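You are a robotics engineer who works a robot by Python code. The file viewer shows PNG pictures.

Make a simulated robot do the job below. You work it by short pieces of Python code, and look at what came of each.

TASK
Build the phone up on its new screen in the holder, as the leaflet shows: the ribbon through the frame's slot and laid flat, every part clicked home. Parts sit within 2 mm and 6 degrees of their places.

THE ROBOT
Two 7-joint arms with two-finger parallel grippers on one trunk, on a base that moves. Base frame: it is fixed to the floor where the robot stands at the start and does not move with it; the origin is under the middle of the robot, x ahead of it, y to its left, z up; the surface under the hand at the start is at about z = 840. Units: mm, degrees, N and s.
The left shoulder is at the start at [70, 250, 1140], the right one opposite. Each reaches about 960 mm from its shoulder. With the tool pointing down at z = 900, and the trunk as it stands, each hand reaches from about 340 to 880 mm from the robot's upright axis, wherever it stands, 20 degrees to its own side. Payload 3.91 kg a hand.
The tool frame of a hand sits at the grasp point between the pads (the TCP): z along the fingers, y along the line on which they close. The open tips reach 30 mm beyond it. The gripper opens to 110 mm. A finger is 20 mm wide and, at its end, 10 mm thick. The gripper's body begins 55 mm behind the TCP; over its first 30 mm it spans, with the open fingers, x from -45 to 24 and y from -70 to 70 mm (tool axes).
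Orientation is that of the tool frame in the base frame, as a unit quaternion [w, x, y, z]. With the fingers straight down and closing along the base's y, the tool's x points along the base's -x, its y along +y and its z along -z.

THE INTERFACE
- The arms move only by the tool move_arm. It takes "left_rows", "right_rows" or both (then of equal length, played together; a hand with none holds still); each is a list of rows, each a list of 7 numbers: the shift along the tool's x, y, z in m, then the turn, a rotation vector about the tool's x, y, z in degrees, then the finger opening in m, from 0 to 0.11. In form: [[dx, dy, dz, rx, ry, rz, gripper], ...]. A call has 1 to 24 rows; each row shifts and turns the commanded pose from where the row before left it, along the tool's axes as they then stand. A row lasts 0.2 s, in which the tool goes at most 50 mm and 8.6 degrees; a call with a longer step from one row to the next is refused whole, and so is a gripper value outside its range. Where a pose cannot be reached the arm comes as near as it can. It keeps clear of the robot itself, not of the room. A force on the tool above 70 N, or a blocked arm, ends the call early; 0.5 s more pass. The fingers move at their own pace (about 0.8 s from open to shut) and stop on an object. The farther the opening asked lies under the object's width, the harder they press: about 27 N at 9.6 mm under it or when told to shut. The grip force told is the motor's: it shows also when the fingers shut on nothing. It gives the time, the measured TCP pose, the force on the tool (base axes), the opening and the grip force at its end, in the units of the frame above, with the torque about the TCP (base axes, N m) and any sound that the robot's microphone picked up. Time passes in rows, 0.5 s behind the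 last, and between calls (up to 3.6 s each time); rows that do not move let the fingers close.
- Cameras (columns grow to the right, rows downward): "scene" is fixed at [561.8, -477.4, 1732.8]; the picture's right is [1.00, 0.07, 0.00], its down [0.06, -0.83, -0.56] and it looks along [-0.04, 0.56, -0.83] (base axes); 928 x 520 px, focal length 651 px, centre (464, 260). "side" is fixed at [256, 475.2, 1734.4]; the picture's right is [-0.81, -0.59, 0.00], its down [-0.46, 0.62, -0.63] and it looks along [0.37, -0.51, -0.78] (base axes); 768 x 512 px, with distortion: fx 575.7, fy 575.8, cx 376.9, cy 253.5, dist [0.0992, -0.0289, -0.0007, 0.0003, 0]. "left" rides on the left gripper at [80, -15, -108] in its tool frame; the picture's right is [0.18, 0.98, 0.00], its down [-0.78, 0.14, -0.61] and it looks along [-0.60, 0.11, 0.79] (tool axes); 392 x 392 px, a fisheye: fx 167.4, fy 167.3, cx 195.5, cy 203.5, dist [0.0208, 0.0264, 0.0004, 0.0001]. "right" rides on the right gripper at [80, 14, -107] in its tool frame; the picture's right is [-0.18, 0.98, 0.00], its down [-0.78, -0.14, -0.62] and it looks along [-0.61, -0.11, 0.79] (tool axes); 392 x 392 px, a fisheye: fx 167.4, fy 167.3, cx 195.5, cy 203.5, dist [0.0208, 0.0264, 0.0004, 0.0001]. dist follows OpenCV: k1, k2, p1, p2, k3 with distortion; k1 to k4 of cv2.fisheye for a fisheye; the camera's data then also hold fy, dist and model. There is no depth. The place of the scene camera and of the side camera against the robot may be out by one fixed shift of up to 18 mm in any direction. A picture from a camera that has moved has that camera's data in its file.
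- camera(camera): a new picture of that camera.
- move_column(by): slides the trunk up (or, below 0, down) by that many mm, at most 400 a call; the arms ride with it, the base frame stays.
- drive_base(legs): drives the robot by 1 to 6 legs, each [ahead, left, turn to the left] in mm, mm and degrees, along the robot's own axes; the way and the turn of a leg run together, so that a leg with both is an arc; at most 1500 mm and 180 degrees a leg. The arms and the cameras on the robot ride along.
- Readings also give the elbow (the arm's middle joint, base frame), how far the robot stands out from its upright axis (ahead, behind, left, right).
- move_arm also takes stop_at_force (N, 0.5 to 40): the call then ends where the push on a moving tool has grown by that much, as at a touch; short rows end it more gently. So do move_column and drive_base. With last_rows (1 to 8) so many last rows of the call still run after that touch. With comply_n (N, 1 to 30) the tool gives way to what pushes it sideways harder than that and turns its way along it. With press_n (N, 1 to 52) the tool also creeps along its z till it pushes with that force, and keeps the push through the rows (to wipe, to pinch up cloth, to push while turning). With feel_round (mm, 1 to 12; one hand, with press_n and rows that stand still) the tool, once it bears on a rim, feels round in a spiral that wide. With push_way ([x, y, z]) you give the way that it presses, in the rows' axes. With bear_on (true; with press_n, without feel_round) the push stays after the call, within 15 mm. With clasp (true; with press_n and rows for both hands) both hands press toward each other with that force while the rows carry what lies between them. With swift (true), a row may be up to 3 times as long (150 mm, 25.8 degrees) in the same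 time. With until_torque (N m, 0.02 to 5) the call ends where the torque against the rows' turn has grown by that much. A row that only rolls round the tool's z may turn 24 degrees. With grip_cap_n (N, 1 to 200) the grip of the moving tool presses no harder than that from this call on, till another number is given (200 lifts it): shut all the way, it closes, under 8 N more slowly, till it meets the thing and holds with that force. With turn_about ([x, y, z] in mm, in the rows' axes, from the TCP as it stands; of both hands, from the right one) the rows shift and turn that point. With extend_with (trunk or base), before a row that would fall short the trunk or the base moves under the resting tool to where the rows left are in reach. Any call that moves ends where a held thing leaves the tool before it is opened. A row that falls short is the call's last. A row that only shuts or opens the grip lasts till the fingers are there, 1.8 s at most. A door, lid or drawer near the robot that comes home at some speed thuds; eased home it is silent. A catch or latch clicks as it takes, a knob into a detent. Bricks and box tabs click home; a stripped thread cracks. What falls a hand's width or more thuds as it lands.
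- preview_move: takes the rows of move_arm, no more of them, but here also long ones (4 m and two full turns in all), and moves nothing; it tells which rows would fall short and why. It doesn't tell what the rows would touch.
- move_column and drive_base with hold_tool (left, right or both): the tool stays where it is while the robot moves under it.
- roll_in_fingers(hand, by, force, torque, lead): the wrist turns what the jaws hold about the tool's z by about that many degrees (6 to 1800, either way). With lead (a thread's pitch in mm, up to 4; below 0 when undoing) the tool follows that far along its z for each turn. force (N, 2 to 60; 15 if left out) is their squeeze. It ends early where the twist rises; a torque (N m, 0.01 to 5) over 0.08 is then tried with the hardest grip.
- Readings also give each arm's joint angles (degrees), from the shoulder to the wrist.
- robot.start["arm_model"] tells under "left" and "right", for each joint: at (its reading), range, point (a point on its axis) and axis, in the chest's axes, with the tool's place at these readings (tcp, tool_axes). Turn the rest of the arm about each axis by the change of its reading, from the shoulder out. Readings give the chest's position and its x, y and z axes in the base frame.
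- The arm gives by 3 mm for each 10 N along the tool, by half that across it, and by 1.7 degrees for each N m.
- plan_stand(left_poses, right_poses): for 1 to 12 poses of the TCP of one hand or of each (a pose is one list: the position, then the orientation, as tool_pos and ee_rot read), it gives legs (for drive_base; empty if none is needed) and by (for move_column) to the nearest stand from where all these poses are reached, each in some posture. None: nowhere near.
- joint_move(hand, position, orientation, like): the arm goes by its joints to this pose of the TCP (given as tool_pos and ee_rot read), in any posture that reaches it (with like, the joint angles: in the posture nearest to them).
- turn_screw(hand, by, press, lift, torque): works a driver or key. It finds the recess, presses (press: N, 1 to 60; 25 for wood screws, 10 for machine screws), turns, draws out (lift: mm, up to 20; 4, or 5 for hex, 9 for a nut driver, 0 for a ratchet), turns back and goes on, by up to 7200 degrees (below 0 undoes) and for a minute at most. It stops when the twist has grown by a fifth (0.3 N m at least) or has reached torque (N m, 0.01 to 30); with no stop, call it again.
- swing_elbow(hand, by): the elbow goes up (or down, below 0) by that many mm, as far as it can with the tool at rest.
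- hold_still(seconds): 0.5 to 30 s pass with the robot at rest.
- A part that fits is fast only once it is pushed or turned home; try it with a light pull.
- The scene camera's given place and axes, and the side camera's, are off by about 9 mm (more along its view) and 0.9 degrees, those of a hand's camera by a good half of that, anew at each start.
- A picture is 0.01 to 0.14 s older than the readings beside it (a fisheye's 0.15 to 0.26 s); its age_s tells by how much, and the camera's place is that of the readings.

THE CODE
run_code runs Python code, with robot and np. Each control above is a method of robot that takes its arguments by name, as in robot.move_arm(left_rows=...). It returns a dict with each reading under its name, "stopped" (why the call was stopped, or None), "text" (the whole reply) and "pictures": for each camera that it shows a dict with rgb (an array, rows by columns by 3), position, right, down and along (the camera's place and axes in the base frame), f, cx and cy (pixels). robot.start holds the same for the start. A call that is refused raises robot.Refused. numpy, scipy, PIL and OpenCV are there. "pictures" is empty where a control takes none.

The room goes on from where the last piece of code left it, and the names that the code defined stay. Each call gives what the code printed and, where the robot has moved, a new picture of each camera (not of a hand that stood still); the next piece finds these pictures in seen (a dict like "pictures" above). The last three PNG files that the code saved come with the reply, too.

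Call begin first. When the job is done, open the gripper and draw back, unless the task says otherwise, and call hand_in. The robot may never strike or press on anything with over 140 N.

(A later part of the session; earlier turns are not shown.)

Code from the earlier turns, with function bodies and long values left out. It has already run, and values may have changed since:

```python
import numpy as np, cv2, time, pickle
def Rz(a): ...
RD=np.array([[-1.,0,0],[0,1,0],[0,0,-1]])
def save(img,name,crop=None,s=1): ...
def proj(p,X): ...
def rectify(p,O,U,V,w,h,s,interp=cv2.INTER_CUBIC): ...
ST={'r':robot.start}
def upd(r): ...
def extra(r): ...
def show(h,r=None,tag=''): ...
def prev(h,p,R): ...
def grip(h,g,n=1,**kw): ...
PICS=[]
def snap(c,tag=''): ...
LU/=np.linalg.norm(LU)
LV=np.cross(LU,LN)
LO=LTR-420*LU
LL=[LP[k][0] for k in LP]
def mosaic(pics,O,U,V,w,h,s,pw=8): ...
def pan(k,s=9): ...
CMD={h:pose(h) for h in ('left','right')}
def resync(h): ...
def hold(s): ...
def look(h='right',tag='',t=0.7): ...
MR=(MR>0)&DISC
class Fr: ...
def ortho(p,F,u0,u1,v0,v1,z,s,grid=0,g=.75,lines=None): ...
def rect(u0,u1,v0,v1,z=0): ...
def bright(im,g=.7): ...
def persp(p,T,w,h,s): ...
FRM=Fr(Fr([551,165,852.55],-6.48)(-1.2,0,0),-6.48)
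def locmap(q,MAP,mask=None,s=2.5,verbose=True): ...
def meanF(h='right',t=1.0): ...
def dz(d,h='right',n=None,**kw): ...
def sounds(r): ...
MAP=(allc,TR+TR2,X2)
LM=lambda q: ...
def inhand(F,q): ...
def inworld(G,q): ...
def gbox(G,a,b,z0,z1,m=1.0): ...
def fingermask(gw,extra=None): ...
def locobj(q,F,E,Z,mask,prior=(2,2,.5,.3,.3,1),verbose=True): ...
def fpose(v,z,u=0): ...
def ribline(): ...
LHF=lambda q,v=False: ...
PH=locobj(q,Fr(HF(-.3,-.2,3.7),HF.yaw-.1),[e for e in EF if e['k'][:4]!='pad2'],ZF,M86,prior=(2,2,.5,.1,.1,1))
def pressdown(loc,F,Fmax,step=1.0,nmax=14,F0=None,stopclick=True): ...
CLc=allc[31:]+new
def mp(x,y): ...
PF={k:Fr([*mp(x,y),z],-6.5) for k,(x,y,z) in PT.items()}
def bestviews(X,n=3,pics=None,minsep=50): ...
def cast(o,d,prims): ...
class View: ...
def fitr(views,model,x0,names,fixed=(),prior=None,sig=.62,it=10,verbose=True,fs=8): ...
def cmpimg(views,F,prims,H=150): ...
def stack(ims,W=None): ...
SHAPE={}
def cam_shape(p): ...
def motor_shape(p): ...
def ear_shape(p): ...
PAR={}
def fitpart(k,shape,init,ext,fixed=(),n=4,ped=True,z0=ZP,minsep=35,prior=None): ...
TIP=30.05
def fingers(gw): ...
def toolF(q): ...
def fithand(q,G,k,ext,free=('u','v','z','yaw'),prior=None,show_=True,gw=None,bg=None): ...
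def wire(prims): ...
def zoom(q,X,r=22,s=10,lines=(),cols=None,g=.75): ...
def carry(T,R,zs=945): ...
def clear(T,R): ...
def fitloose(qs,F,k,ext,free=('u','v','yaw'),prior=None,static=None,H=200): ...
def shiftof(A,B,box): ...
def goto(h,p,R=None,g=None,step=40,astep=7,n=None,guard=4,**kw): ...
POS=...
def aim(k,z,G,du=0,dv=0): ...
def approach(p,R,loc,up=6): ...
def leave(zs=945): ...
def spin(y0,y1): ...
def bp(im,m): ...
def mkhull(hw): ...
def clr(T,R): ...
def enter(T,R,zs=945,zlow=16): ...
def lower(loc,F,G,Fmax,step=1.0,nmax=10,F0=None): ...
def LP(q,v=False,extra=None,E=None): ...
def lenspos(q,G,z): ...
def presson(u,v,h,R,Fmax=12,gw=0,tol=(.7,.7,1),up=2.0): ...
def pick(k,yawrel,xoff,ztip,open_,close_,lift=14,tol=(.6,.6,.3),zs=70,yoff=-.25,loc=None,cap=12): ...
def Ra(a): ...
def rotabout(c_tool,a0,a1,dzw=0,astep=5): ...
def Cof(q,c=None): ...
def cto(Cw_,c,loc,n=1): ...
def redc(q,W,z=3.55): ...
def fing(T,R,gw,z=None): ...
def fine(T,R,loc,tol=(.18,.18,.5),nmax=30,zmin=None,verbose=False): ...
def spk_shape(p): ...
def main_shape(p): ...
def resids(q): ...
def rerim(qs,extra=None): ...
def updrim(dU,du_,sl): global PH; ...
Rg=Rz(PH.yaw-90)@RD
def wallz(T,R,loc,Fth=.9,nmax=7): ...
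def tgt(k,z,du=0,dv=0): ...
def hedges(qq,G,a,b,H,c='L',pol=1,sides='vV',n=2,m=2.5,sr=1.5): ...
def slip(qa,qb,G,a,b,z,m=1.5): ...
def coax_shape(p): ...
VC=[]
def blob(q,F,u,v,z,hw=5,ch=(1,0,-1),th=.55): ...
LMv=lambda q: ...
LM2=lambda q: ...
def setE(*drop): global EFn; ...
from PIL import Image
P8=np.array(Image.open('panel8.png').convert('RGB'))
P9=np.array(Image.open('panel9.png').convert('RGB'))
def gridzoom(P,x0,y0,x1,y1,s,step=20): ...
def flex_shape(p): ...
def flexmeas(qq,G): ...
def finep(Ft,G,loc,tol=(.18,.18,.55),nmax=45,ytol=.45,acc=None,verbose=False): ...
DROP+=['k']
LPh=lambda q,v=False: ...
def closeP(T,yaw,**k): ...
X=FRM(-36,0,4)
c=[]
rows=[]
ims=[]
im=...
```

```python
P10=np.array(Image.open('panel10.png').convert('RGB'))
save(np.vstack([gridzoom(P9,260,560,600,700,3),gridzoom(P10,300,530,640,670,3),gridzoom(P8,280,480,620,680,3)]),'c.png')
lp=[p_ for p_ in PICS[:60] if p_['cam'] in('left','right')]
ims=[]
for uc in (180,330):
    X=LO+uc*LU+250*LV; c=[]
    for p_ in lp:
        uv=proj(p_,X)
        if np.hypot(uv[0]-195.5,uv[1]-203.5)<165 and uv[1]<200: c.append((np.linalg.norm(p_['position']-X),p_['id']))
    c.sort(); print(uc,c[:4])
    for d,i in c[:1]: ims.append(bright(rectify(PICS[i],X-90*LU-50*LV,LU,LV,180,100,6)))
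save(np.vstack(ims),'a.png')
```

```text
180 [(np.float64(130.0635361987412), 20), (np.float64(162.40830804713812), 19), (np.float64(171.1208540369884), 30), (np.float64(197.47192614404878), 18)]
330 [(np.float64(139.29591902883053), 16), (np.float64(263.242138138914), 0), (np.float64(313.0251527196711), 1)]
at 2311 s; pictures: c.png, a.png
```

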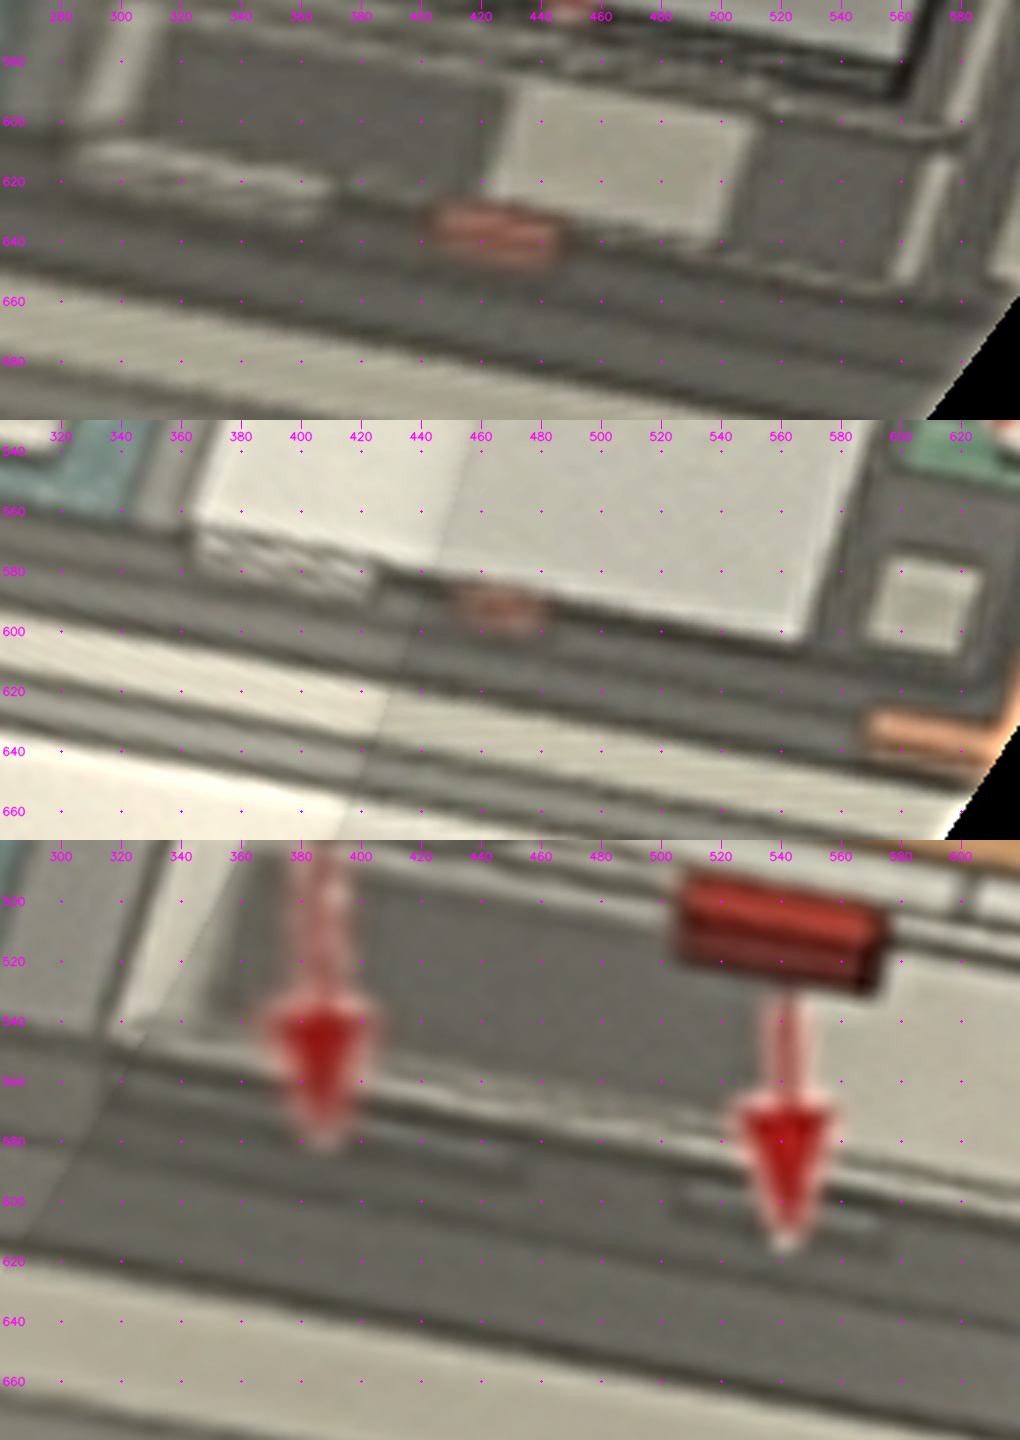

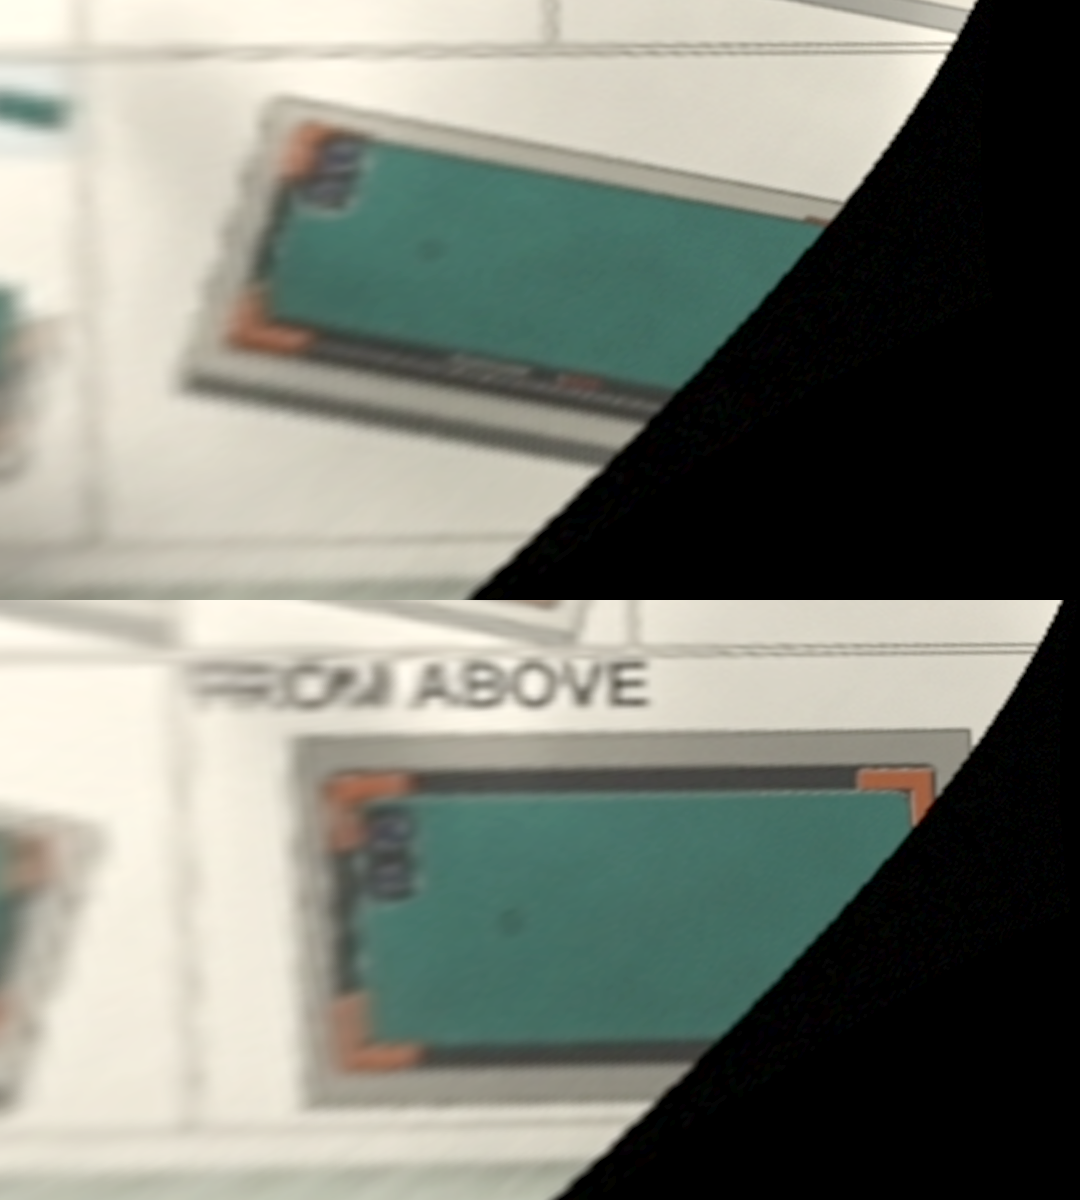

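```python
def btn_shape(p): return [('box',0,0,p['a'],p['b'],0,p['H'])]
def fitpart2(k,shape,init,ext,views,masks,fixed=(),z0=851.05,prior=None):
    F=Fr([*PF[k].o[:2],z0],PF[k].yaw)
    def model(p):
        Fm=Fr(F(p['u'],p['v'],p['z']),F.yaw+p['yaw']); return Fm,shape(p)+[('box',0,0,p['pa'],p['pb'],-6.8,0)]
    d=dict(u=0,v=0,z=0,yaw=0); d.update(init); F_=model(d)[0]
    vs=[View(q,F_,ext,mask=m,ss=3) for q,m in zip(views,masks)]
    p=fitr(vs,model,list(d.values()),list(d),fixed,prior={'z':.3,**(prior or {})},it=12); Fm,pr=model(p); PAR[k]=p; SHAPE[k]=shape; PF[k]=Fm; print(k,Fm)
    return cmpimg(vs,Fm,pr,H=110)
i1=fitpart2('pow',btn_shape,dict(u=-.3,v=.3,a=3.1,b=11.8,H=3.2,pa=2,pb=8),(5,13,-4,4),[CLc[i] for i in (34,25,26,35)]+VC[1:4],[MR]*4+[fingermask(p_['gw']) for p_ in VC[1:4]])
i2=fitpart2('vol',btn_shape,dict(u=.3,v=.3,a=3.1,b=23.7,H=3.2,pa=2,pb=16),(5,25,-4,4),[CLc[i] for i in (34,24,14,15)]+VC[1:3],[MR]*4+[fingermask(p_['gw']) for p_ in VC[1:3]])
save(stack([i1,i2]),'a.png')
```

```text
fit rms 6.1 {'u': -0.02, 'v': 0.36, 'z': -0.38, 'yaw': -0.31, 'a': 3.34, 'b': 11.29, 'H': 4.16, 'pa': 4.21, 'pb': 7.67}
pow Fr([453.59 -91.06 850.67] yaw -6.81)
 fit rms 5.6 {'u': -0.17, 'v': 0.11, 'z': -0.45, 'yaw': -0.07, 'a': 3.38, 'b': 23.57, 'H': 4.28, 'pa': 5.12, 'pb': 15.33}
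vol Fr([458.42 -44.88 850.6 ] yaw -6.57)
at 2311 s; pictures: a.png
```

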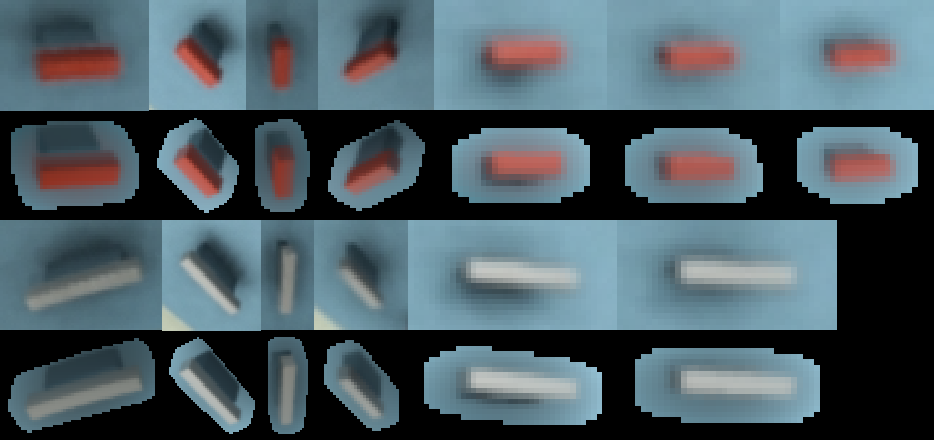

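```python
for k in ('pow','vol'):
    top_=PF[k].o[2]+PAR[k]['H']; PF[k]=Fr([*PF[k].o[:2],851.05],-6.55); PAR[k]['H']=top_-851.05; PAR[k]['a']=3.25
PAR['pow']['b']=11.5
leave(); spin(-6.6,-96.5)
F=PF['pow']; R=Rz(F.yaw-90)@RD; xoff=7; T=F(0,0,1.3+TIP)-R@[xoff,-.25,0]
print(prev('right',T+[0,0,50],R),prev('right',T,R))
```

```text
right hand would fall short: row 12 (row 12: joint 4 at its end (1 is at the shoulder); short by 12.0 mm and 0.0 degrees; the last pose is in reach with the trunk moved by 50.0 mm; with extend_with the robot looks for a place from which the rows are in reach) every row is in reach
at 2316 s; pictures: scene, right, side
```

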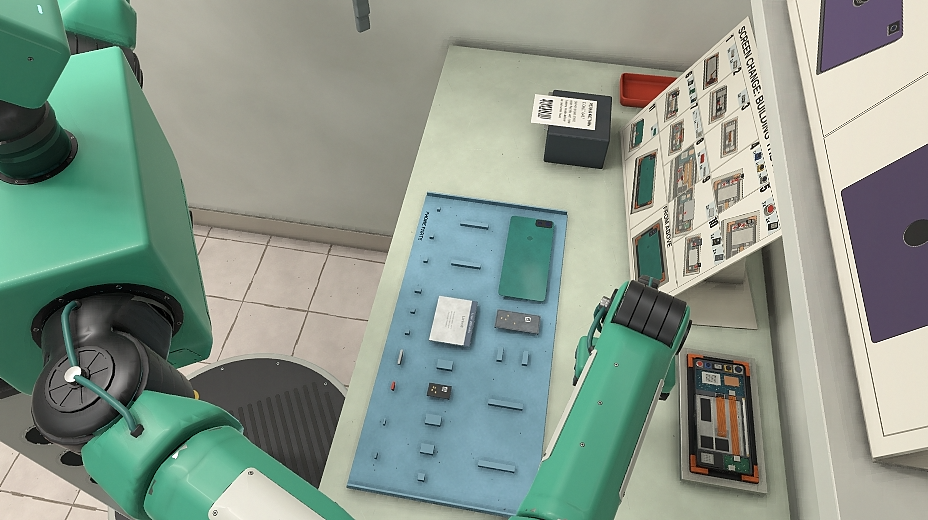

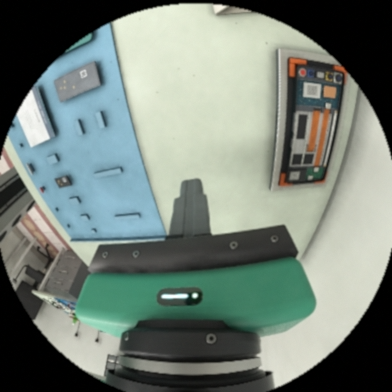

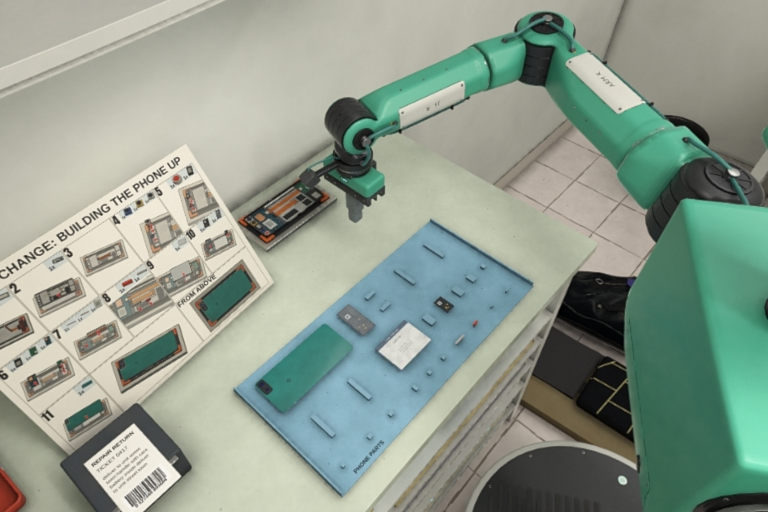

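```python
goto('right',[580,-110,945],R,g=11,step=30)
r=upd(robot.move_column(by=80,hold_tool='right')); print(r['stopped'],extra(r)); resync('right'); resync('left'); print(ST['r']['chest position'])
print(prev('right',T+[0,0,40],R),prev('right',T,R),prev('right',PH(-36,-20,TIP+2),Rg))
goto('right',T+[0,0,45],R,step=25); goto('right',T+[0,0,15],R,step=10)
q=locmap(look(),MAP); goto('right',CMD['right'][0]+T+[0,0,7]-q['Tp'],step=4); q=locmap(look(),MAP); print(T-q['Tp'])
Fe,im=fitloose([q],F,'pow',(5,13,0,4),free=('u','v'),static=(toolF(q),fingers(q['gw']))); print(Fe)
L=[F(l) for l in wire(SHAPE['pow'](PAR['pow']))]
save(np.hstack([zoom(q,F(0,0,3),r=22,s=10,lines=L), zoom(q,F(0,0,3),r=22,s=10)]),'a.png')
```

```text
None []
[64.8, -52.9, 1221.3]
every row is in reach every row is in reach every row is in reach
 loc n 61 med 0.15 Tp [453.43 -96.79 899.44] corr [-0.17  0.83  0.73  0.02 -0.01 -0.09] cmd-Tp [-0.39 -1.26 -2.04]
 loc n 55 med 0.18 Tp [452.46 -97.52 889.32] corr [ 0.07 -0.21  0.16  0.   -0.   -0.07] cmd-Tp [ 0.19 -1.78 -1.96]
[ 0.58 -0.52 -6.92]
 fit rms 4.2 {'u': -0.32, 'v': 0.33}
Fr([453.31 -90.7  851.05] yaw -6.55)
at 2325 s; pictures: scene, right, left, side, a.png
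```

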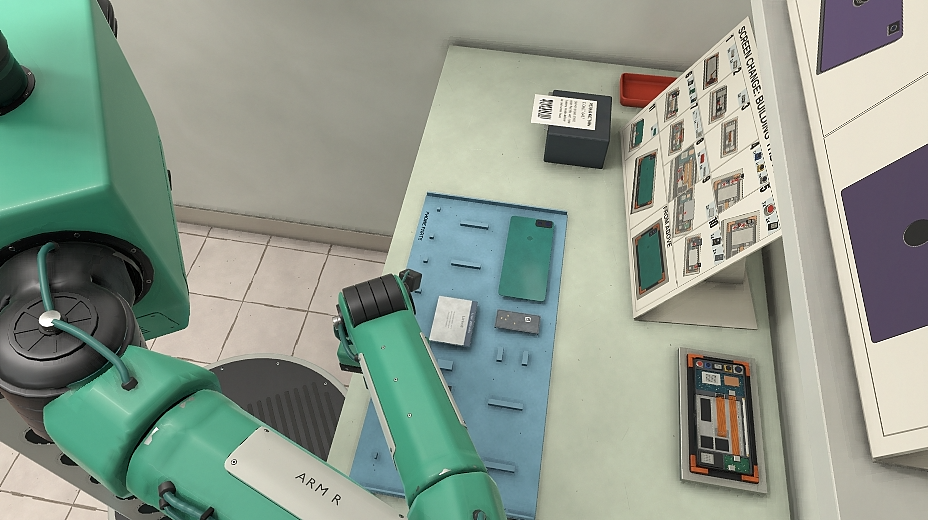

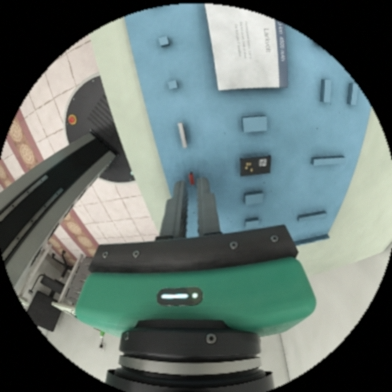

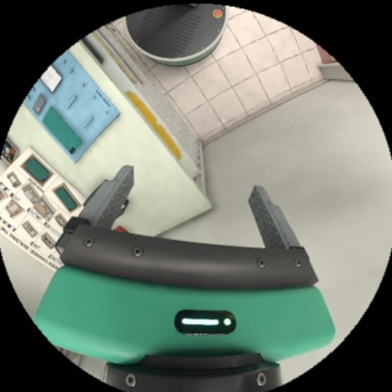

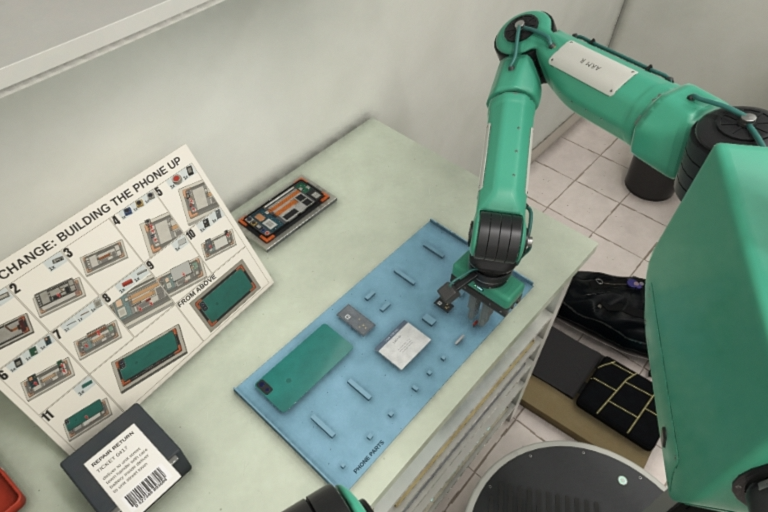

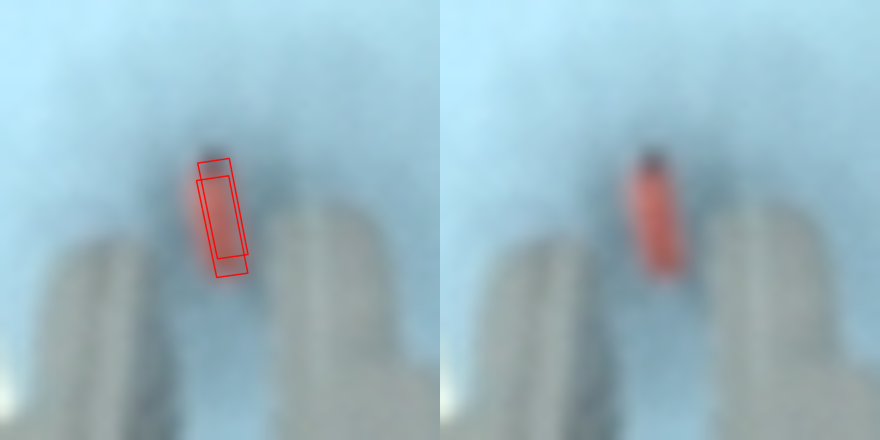

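```python
def pickbtn(k,Fe,xoff,ztip=1.3,cap=7):
    R=Rz(Fe.yaw-90)@RD; T=Fe(0,0,ztip+TIP)-R@[xoff,-.2,0]
    q=LM(look()); goto('right',CMD['right'][0]+T+[0,0,.7]-q['Tp'],step=2)
    q,ok=fine(T,R,LM,tol=(.5,.2,.35),nmax=30); assert ok
    Gp=inhand(Fe,q); print('pre',Gp); qp=q
    r=grip('right',0,n=3,grip_cap_n=cap); q0=LM(look()); show('right'); print(inhand(Fe,q0))
    dz(10,n=4); q1=LM(look()); show('right')
    G=Fr([Gp.o[0],-.2,Gp.o[2]],R=Rg.T@PH.R); ims=[]
    for qq in (qp,q0,q1):
        W=inworld(G,qq); ims.append(np.vstack([zoom(qq,W(0,0,3),r=18,s=10,lines=[W(l) for l in wire(SHAPE[k](PAR[k]))]),zoom(qq,W(0,0,3),r=18,s=10)]))
    save(np.hstack(ims),'a.png'); return G,q0,q1
G,q0,q1=pickbtn('pow',Fr(F(-.3,.2,0),F.yaw),7.3)
```

```text
fine ok after 2 err(tool) [ 0.34 -0.01 -0.09]
pre Fr([ 7.69 -0.13 31.25] yaw 90.20)
 right p [453.7 -99.2 882.8] rot [ -0.13   0.13 -96.73] F [-0.2  0.3  0.7] w 2.8 g 8.9 |  
Fr([ 7.71 -0.51 31.33] yaw 89.88)
 right p [453.3 -98.1 890.5] rot [ -0.13   0.13 -96.73] F [0.  0.7 0.4] w 2.8 g 8.9 |
at 2336 s; pictures: scene, right, side, a.png
```

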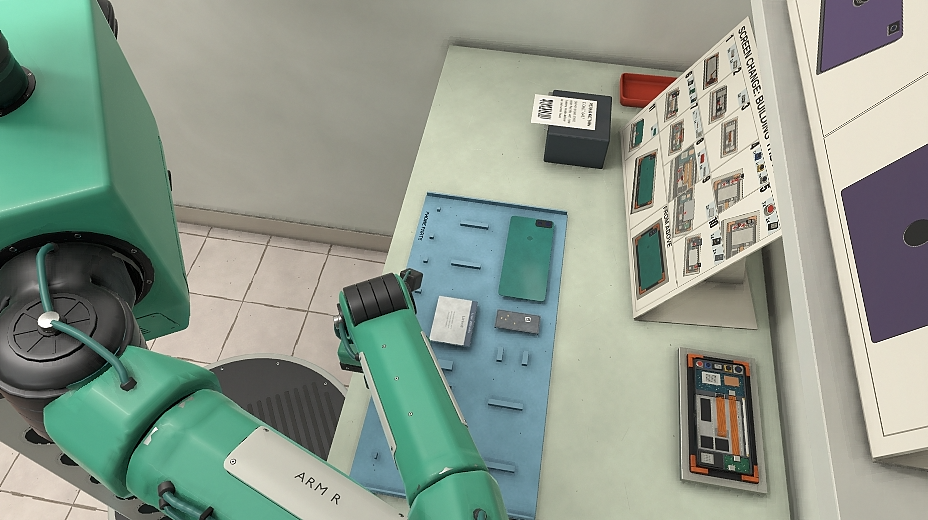

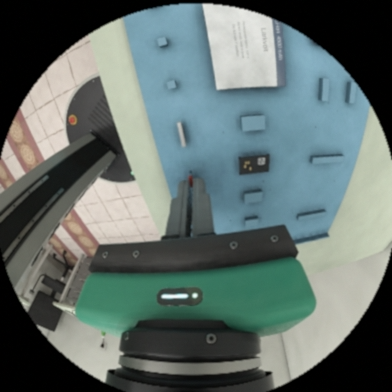

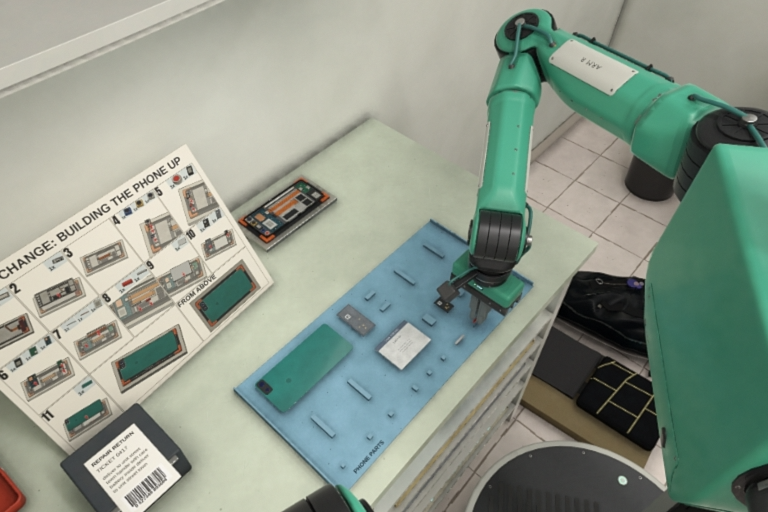

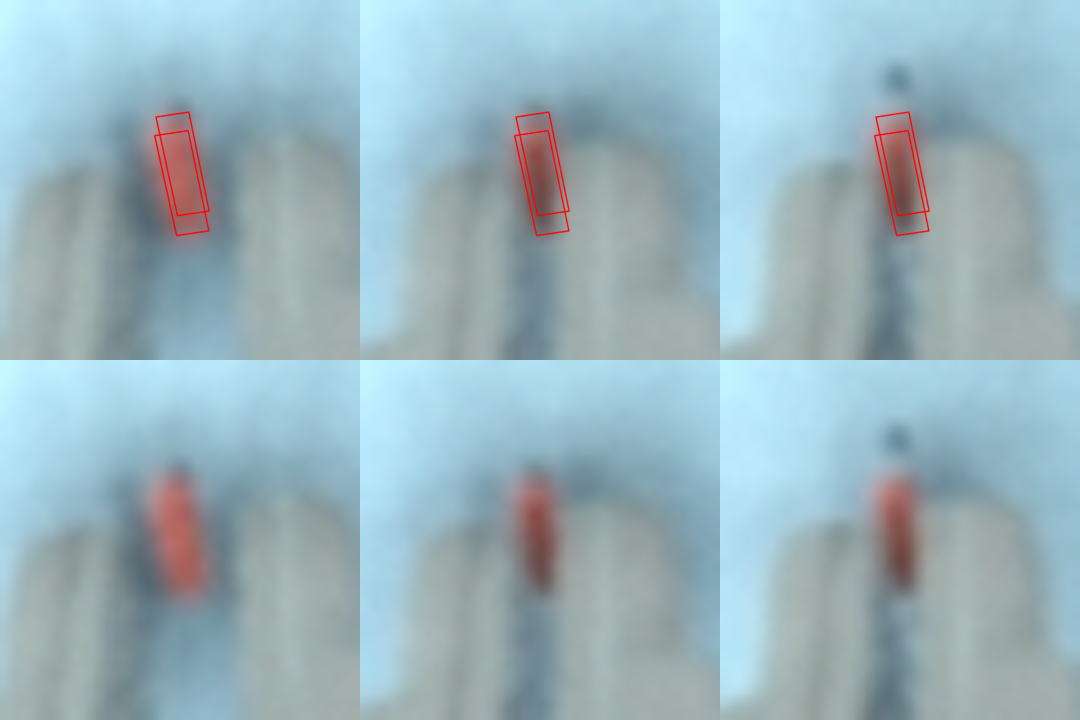

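```python
G=Fr([7.5,-.25,31.28],R=Rg.T@PH.R); qref=q1
POS['pow']=(-36.6,-18.05); POS['vol']=(-36.6,9.9)
LPh=lambda q,v=False:LP(q,v,extra=[gbox(G,3.2,11.5,0,3.8)])
T,R=aim('pow',9,G); print(PH.inv(T),clr(T,R))
dz(35,n=3); goto('right',[560,-110,945],step=25)
enter(T+[0,0,6],R,zlow=14)
approach(T,R,LPh,up=3)
q=LPh(look(),True); resids(q)
D=rerim([PICS[-1],PICS[-2],PICS[-4]],extra=[gbox(G,3.2,11.5,0,3.8)])
W=inworld(G,q)
L=[W(l) for l in wire(SHAPE['pow'](PAR['pow']))]+[PH(rect(-37.4,-36.1,a,b,6.1)) for a,b in((-60,-24.7),(-11.4,-2.75),(22.5,70))]
save(np.hstack([zoom(q,PH(-36,0,5),r=40,s=7,lines=L,g=.6), zoom(q,PH(-36,0,5),r=40,s=7,g=.6)]),'a.png')
```

```text
[-36.35 -25.55  40.28] (np.float64(64.9646258032999), np.float64(72.35000000000008))
approach [ 0.83 -0.15 -3.05]
 LP [-36.15 -25.83  41.34] (20, 13) res 0.212 off [ 0.57 -0.51  0.51]
   bay.u [-0.56, -0.51, -0.44]
   bay.U [-0.54, -0.58, -0.59, -0.48, -0.42, -0.41]
   bay.v [-0.11, -0.19, 0.07, 0.28]
   bay.V [-0.25, -0.08, -0.13, -0.2]
   pad1.u [-0.05, -0.2]
   pad1.U [-0.35, -0.4]
   pad1.v [0.19]
   pad1.V [-0.24]
   pad2.u [0.53]
   pad2.U [0.09]
   pad2.v [0.4]
   pad2.V [-0.37]
   pad3.U [-0.3]
   cu.u [-0.33]
   cu.U [-0.09]
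   cu.v [0.02]
   cu.V [0.28]
   hout.u [0.35, 0.4, 0.39, 0.33, 0.25, 0.3, 0.36, 0.25, 0.22]
   hout.U [0.04, 0.03, 0.08, 0.11, 0.25, 0.11, 0.11, 0.18, 0.15, 0.08, 0.06, -0.0, -0.06, 0.01]
   hout.V [-0.04, 0.06, 0.17, 0.23]
 LP [-35.84 -25.72  41.38] (14, 12) res 0.152 off [ 0.89 -0.44  0.54]
    hout.U 14 off 0.50 slope -0.05 deg
    hout.V 4 off 0.20 slope 0.57 deg
    hout.u 9 off 0.72 slope -0.10 deg
 LP [-36.97 -25.41  43.3 ] (14, 12) res 0.101 off [ 1.54 -0.25  0.21]
    hout.U 14 off 0.43 slope -0.05 deg
    hout.V 4 off 0.15 slope 0.58 deg
    hout.u 9 off 0.70 slope -0.08 deg
 LP [-35.03 -24.49  48.43] (14, 12) res 0.118 off [ 1.68 -1.03 -0.23]
    hout.U 14 off 0.44 slope -0.01 deg
    hout.V 4 off 0.23 slope 0.47 deg
    hout.u 9 off 0.65 slope -0.01 deg
at 2348 s; pictures: scene, right, side, a.png
```

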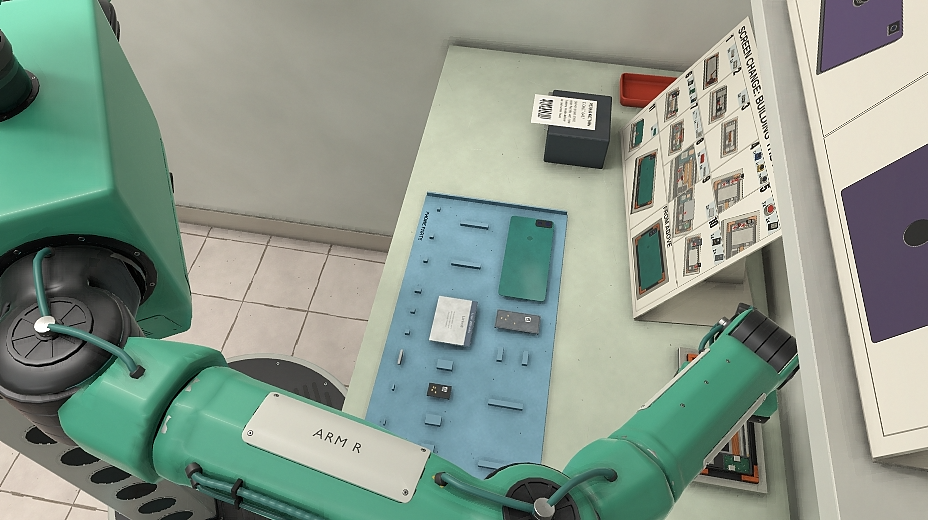

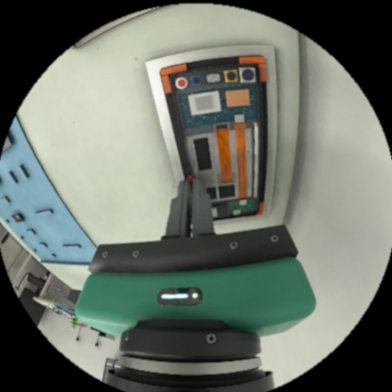

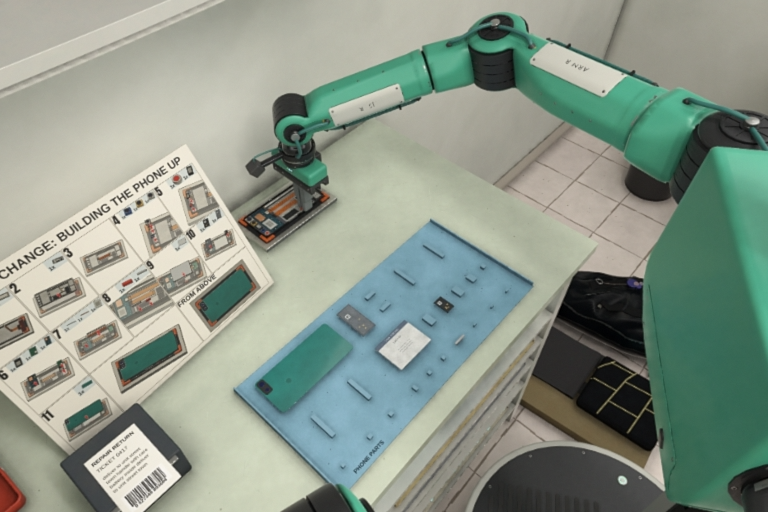

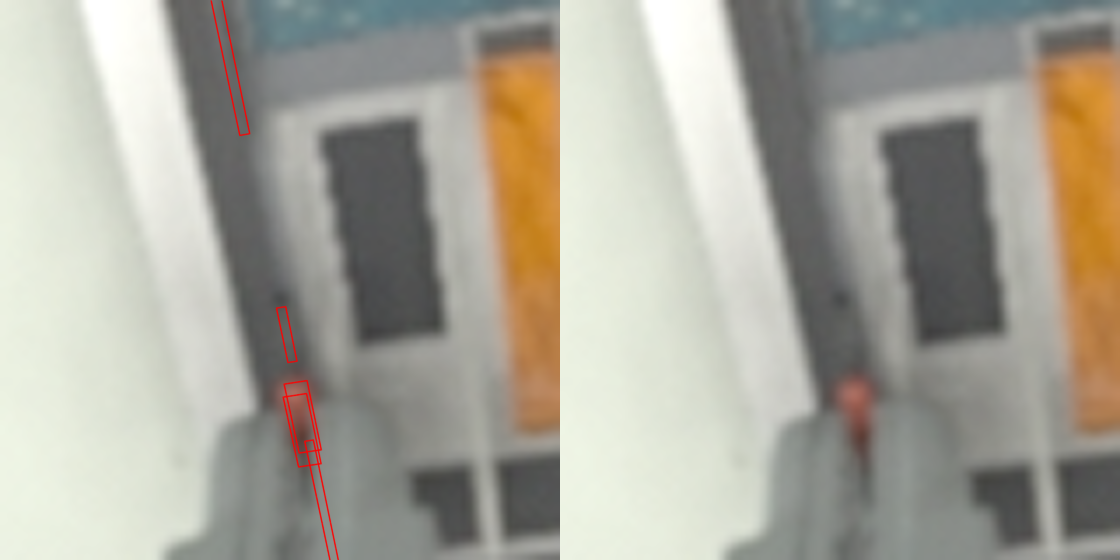

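```python
updrim(.46,.69,-.04); setE(*DROP)
q=LPh(look(),True); resids(q); W=inworld(G,q); print(PH.inv(W.o))
save(np.vstack([ortho(q,PH,-46,-26,-30,45,z,14,grid=5,g=.5,lines=[rect(-37.4,-36.1,a,b) for a,b in((-60,-24.7),(-11.4,-2.75),(22.5,70))] if j else None) for z,j in ((4,0),(4,1),(6.1,0))]),'a.png')
```

```text
LP [-35.86 -25.8   41.29] (37, 15) res 0.083 off [ 0.27 -0.32  0.45]
   bay.u [-0.07, -0.11, -0.05]
   bay.U [-0.19, -0.22, -0.21, -0.13, -0.08, -0.09]
   bay.v [-0.01, -0.17, 0.01, 0.27]
   bay.V [-0.22, -0.03, -0.3, -0.09, -0.18]
   pad1.u [0.27, 0.14]
   pad1.U [0.05, -0.03]
   pad1.v [0.23]
   pad1.V [-0.18]
   pad2.u [0.88]
   pad2.U [0.42]
   pad2.v [0.43]
   pad2.V [-0.31]
   pad3.U [0.04]
   cu.u [0.0]
   cu.U [0.26]
   cu.v [0.02]
   cu.V [0.29]
   hout.u [0.02, 0.09, 0.1, 0.02, -0.04, -0.01, 0.08, -0.0, -0.01]
   hout.U [-0.11, -0.12, -0.03, 0.0, 0.04, 0.03, 0.02, 0.12, 0.07, 0.02, 0.01, -0.07, -0.11, -0.05]
   hout.V [-0.03, 0.08, 0.18, 0.24]
[-36.1  -18.42   9.98]
at 2349 s; pictures: scene, side, a.png
```

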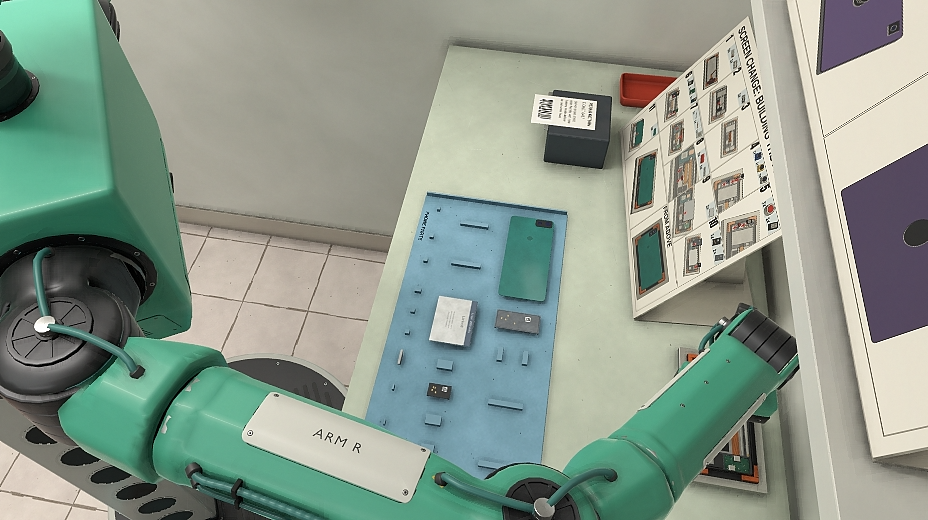

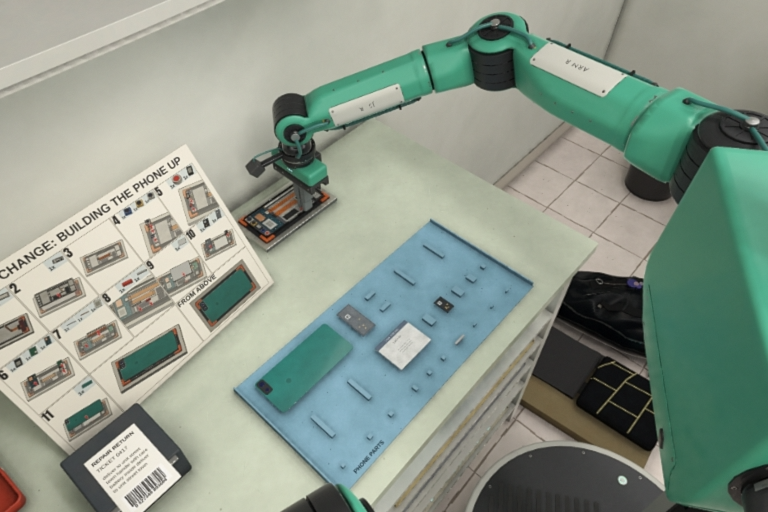

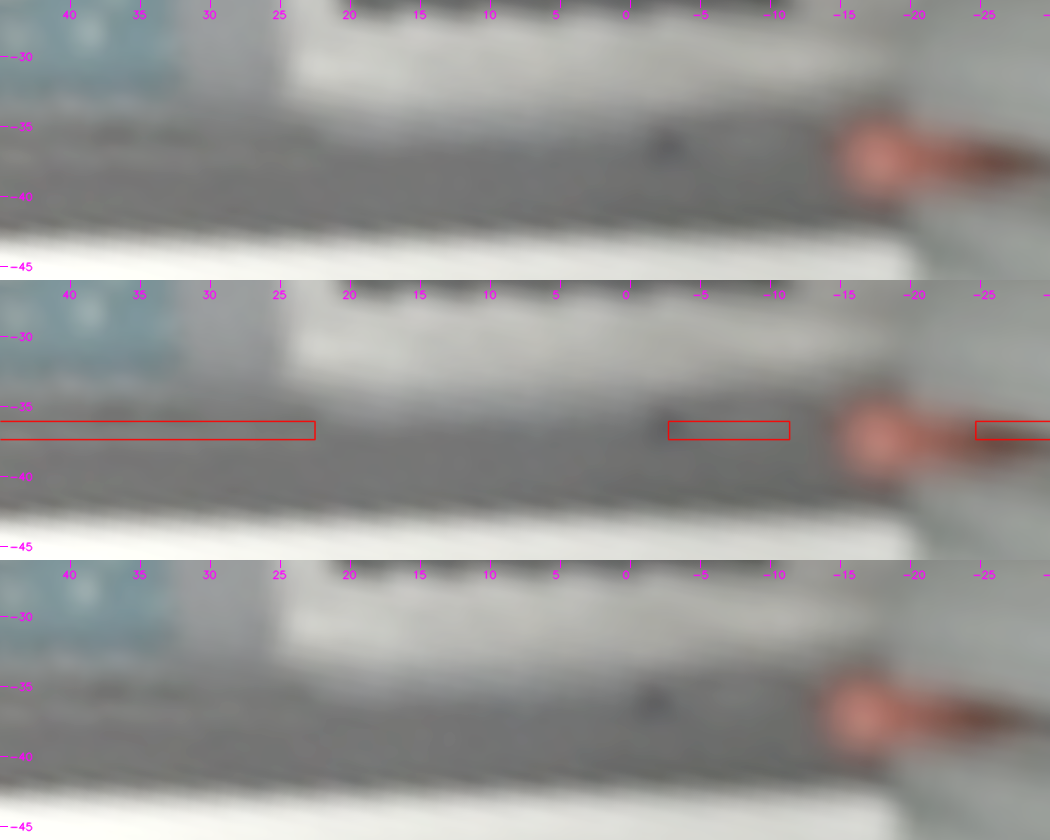

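```python
def insert(k,G,loc,Fmax=5,step=.8,nmax=16,zfree=None,gain=.5):
    F0=meanF(t=1.5); snapd=False; q=loc(look())
    for i in range(nmax):
        W=inworld(G,q); e=tgt(k,0).o-W.o; e[2]=0
        c=e*gain*(np.abs(e)>.25)*(0 if i and f[2]>1 else 1)
        r=goto('right',CMD['right'][0]+c+[0,0,-step]); s=sounds(r); r2=hold(.9); f=np.array(r2['right_mean force'])-F0; s+=sounds(r2)
        q=snap('right'); q['cmd']=CMD['right']; q=loc(q); W=inworld(G,q); print('  part',PH.inv(W.o),'yaw %.2f'%(W.yaw-PH.yaw),'F',PH.R.T@f,s)
        snapd|=any('heard' in x for x in s)
        if snapd or f[2]>Fmax or np.abs(f[:2]).max()>3: break
        if zfree is not None and f[2]>1.2 and PH.inv(W.o)[2]>zfree: print('  blocked high'); break
    return q,snapd
POS['pow']=(-36.4,-18.05); POS['vol']=(-36.4,9.9)
q,ok=finep(tgt('pow',6.9),G,LPh,tol=(.22,.3,.6),nmax=30,ytol=.6)
q,sn=insert('pow',G,LPh,Fmax=5,zfree=3.0); print(sn)
W=inworld(G,q); L=[W(l) for l in wire(SHAPE['pow'](PAR['pow']))]+[PH(rect(-37.1,-35.7,a,b,6.1)) for a,b in((-60,-24.7),(-11.4,-2.75),(22.5,70))]
save(np.hstack([zoom(q,PH(-36,-10,5),r=25,s=10,lines=L,g=.6), zoom(q,PH(-36,-10,5),r=25,s=10,g=.6)]),'a.png')
```

```text
finep ok after 2 err [-0.19 -0.04 -0.04] yaw -0.03
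  part [-36.21 -18.01   6.92] yaw 0.03 F [-0.13 -0.31  0.22] []
  part [-37.26 -17.81   5.78] yaw 0.04 F [ 0.13 -0.24 -0.04] []
  part [-36.21 -18.16   4.8 ] yaw 0.02 F [ 0.03 -0.3   0.09] []
  part [-36.3  -17.94   3.76] yaw 0.04 F [-0.05 -0.53  0.08] []
  part [-36.29 -17.96   3.81] yaw 0.03 F [ 0.   -0.45 -0.2 ] []
  part [-36.4  -17.74   2.7 ] yaw 0.03 F [-0.23 -0.62 -0.27] []
  part [-36.43 -17.79   1.64] yaw 0.02 F [ 0.02 -0.29  0.07] []
  part [-36.36 -18.37   1.63] yaw 0.02 F [ 0.18 -0.21 -0.16] []
  part [-36.5 -17.9   0.9] yaw -0.00 F [-0.32 -0.31  1.04] []
  part [-36.13 -17.96   0.46] yaw -0.14 F [-0.35 -0.25  2.33] []
  part [-36.12 -17.96   0.59] yaw -0.19 F [ 0.02 -1.21  4.8 ] ['heard: snap']
True
at 2371 s; pictures: scene, right, side, a.png
```

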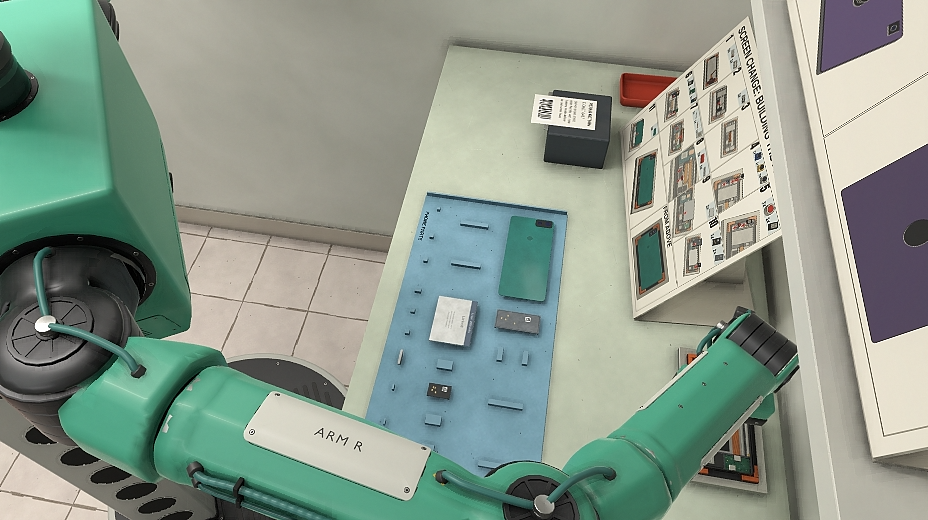

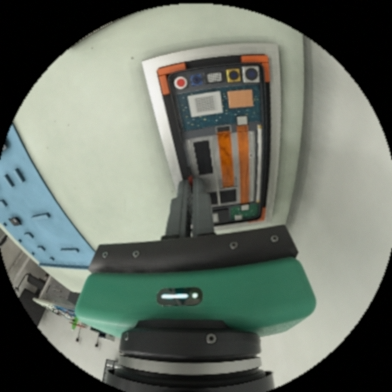

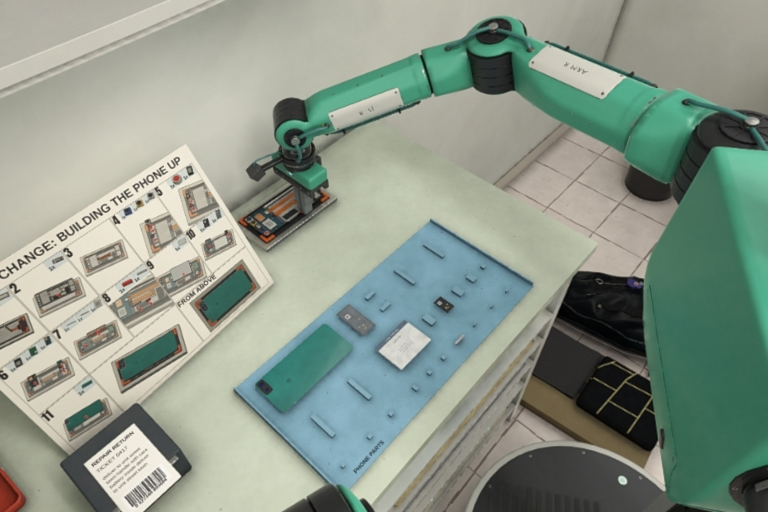

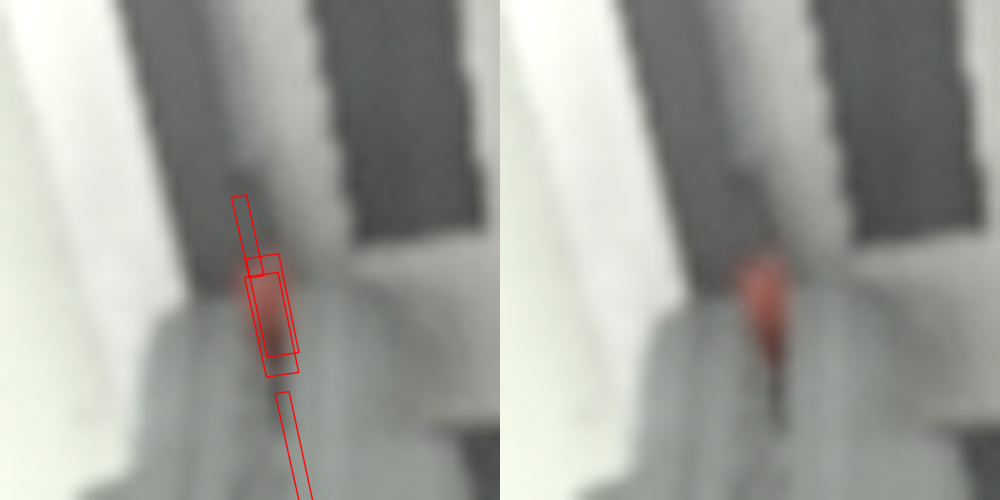

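```python
r=grip('right',9,n=2); print(sounds(r)); dz(14,n=4); qa=LP(look(),True)
goto('right',CMD['right'][0]+PH.R@[0,-30,0],g=30,step=10); q2=LP(look(),True)
Wk=tgt('pow',1.8); L=[Wk(l) for l in wire(SHAPE['pow'](PAR['pow']))]
save(stack([np.hstack([zoom(q,PH(-36,-14,5),r=20,s=12,lines=L,g=.7), zoom(q,PH(-36,-14,5),r=20,s=12,g=.7)]) for q in (qa,q2)]),'a.png')
```

```text
[]
 LP [-35.5  -25.09  44.89] (27, 16) res 0.146 off [ 0.5  -0.61  0.22]
 LP [-37.25 -55.67  43.68] (28, 16) res 0.186 off [ 0.26 -0.34 -0.31]
at 2377 s; pictures: scene, right, side, a.png
```

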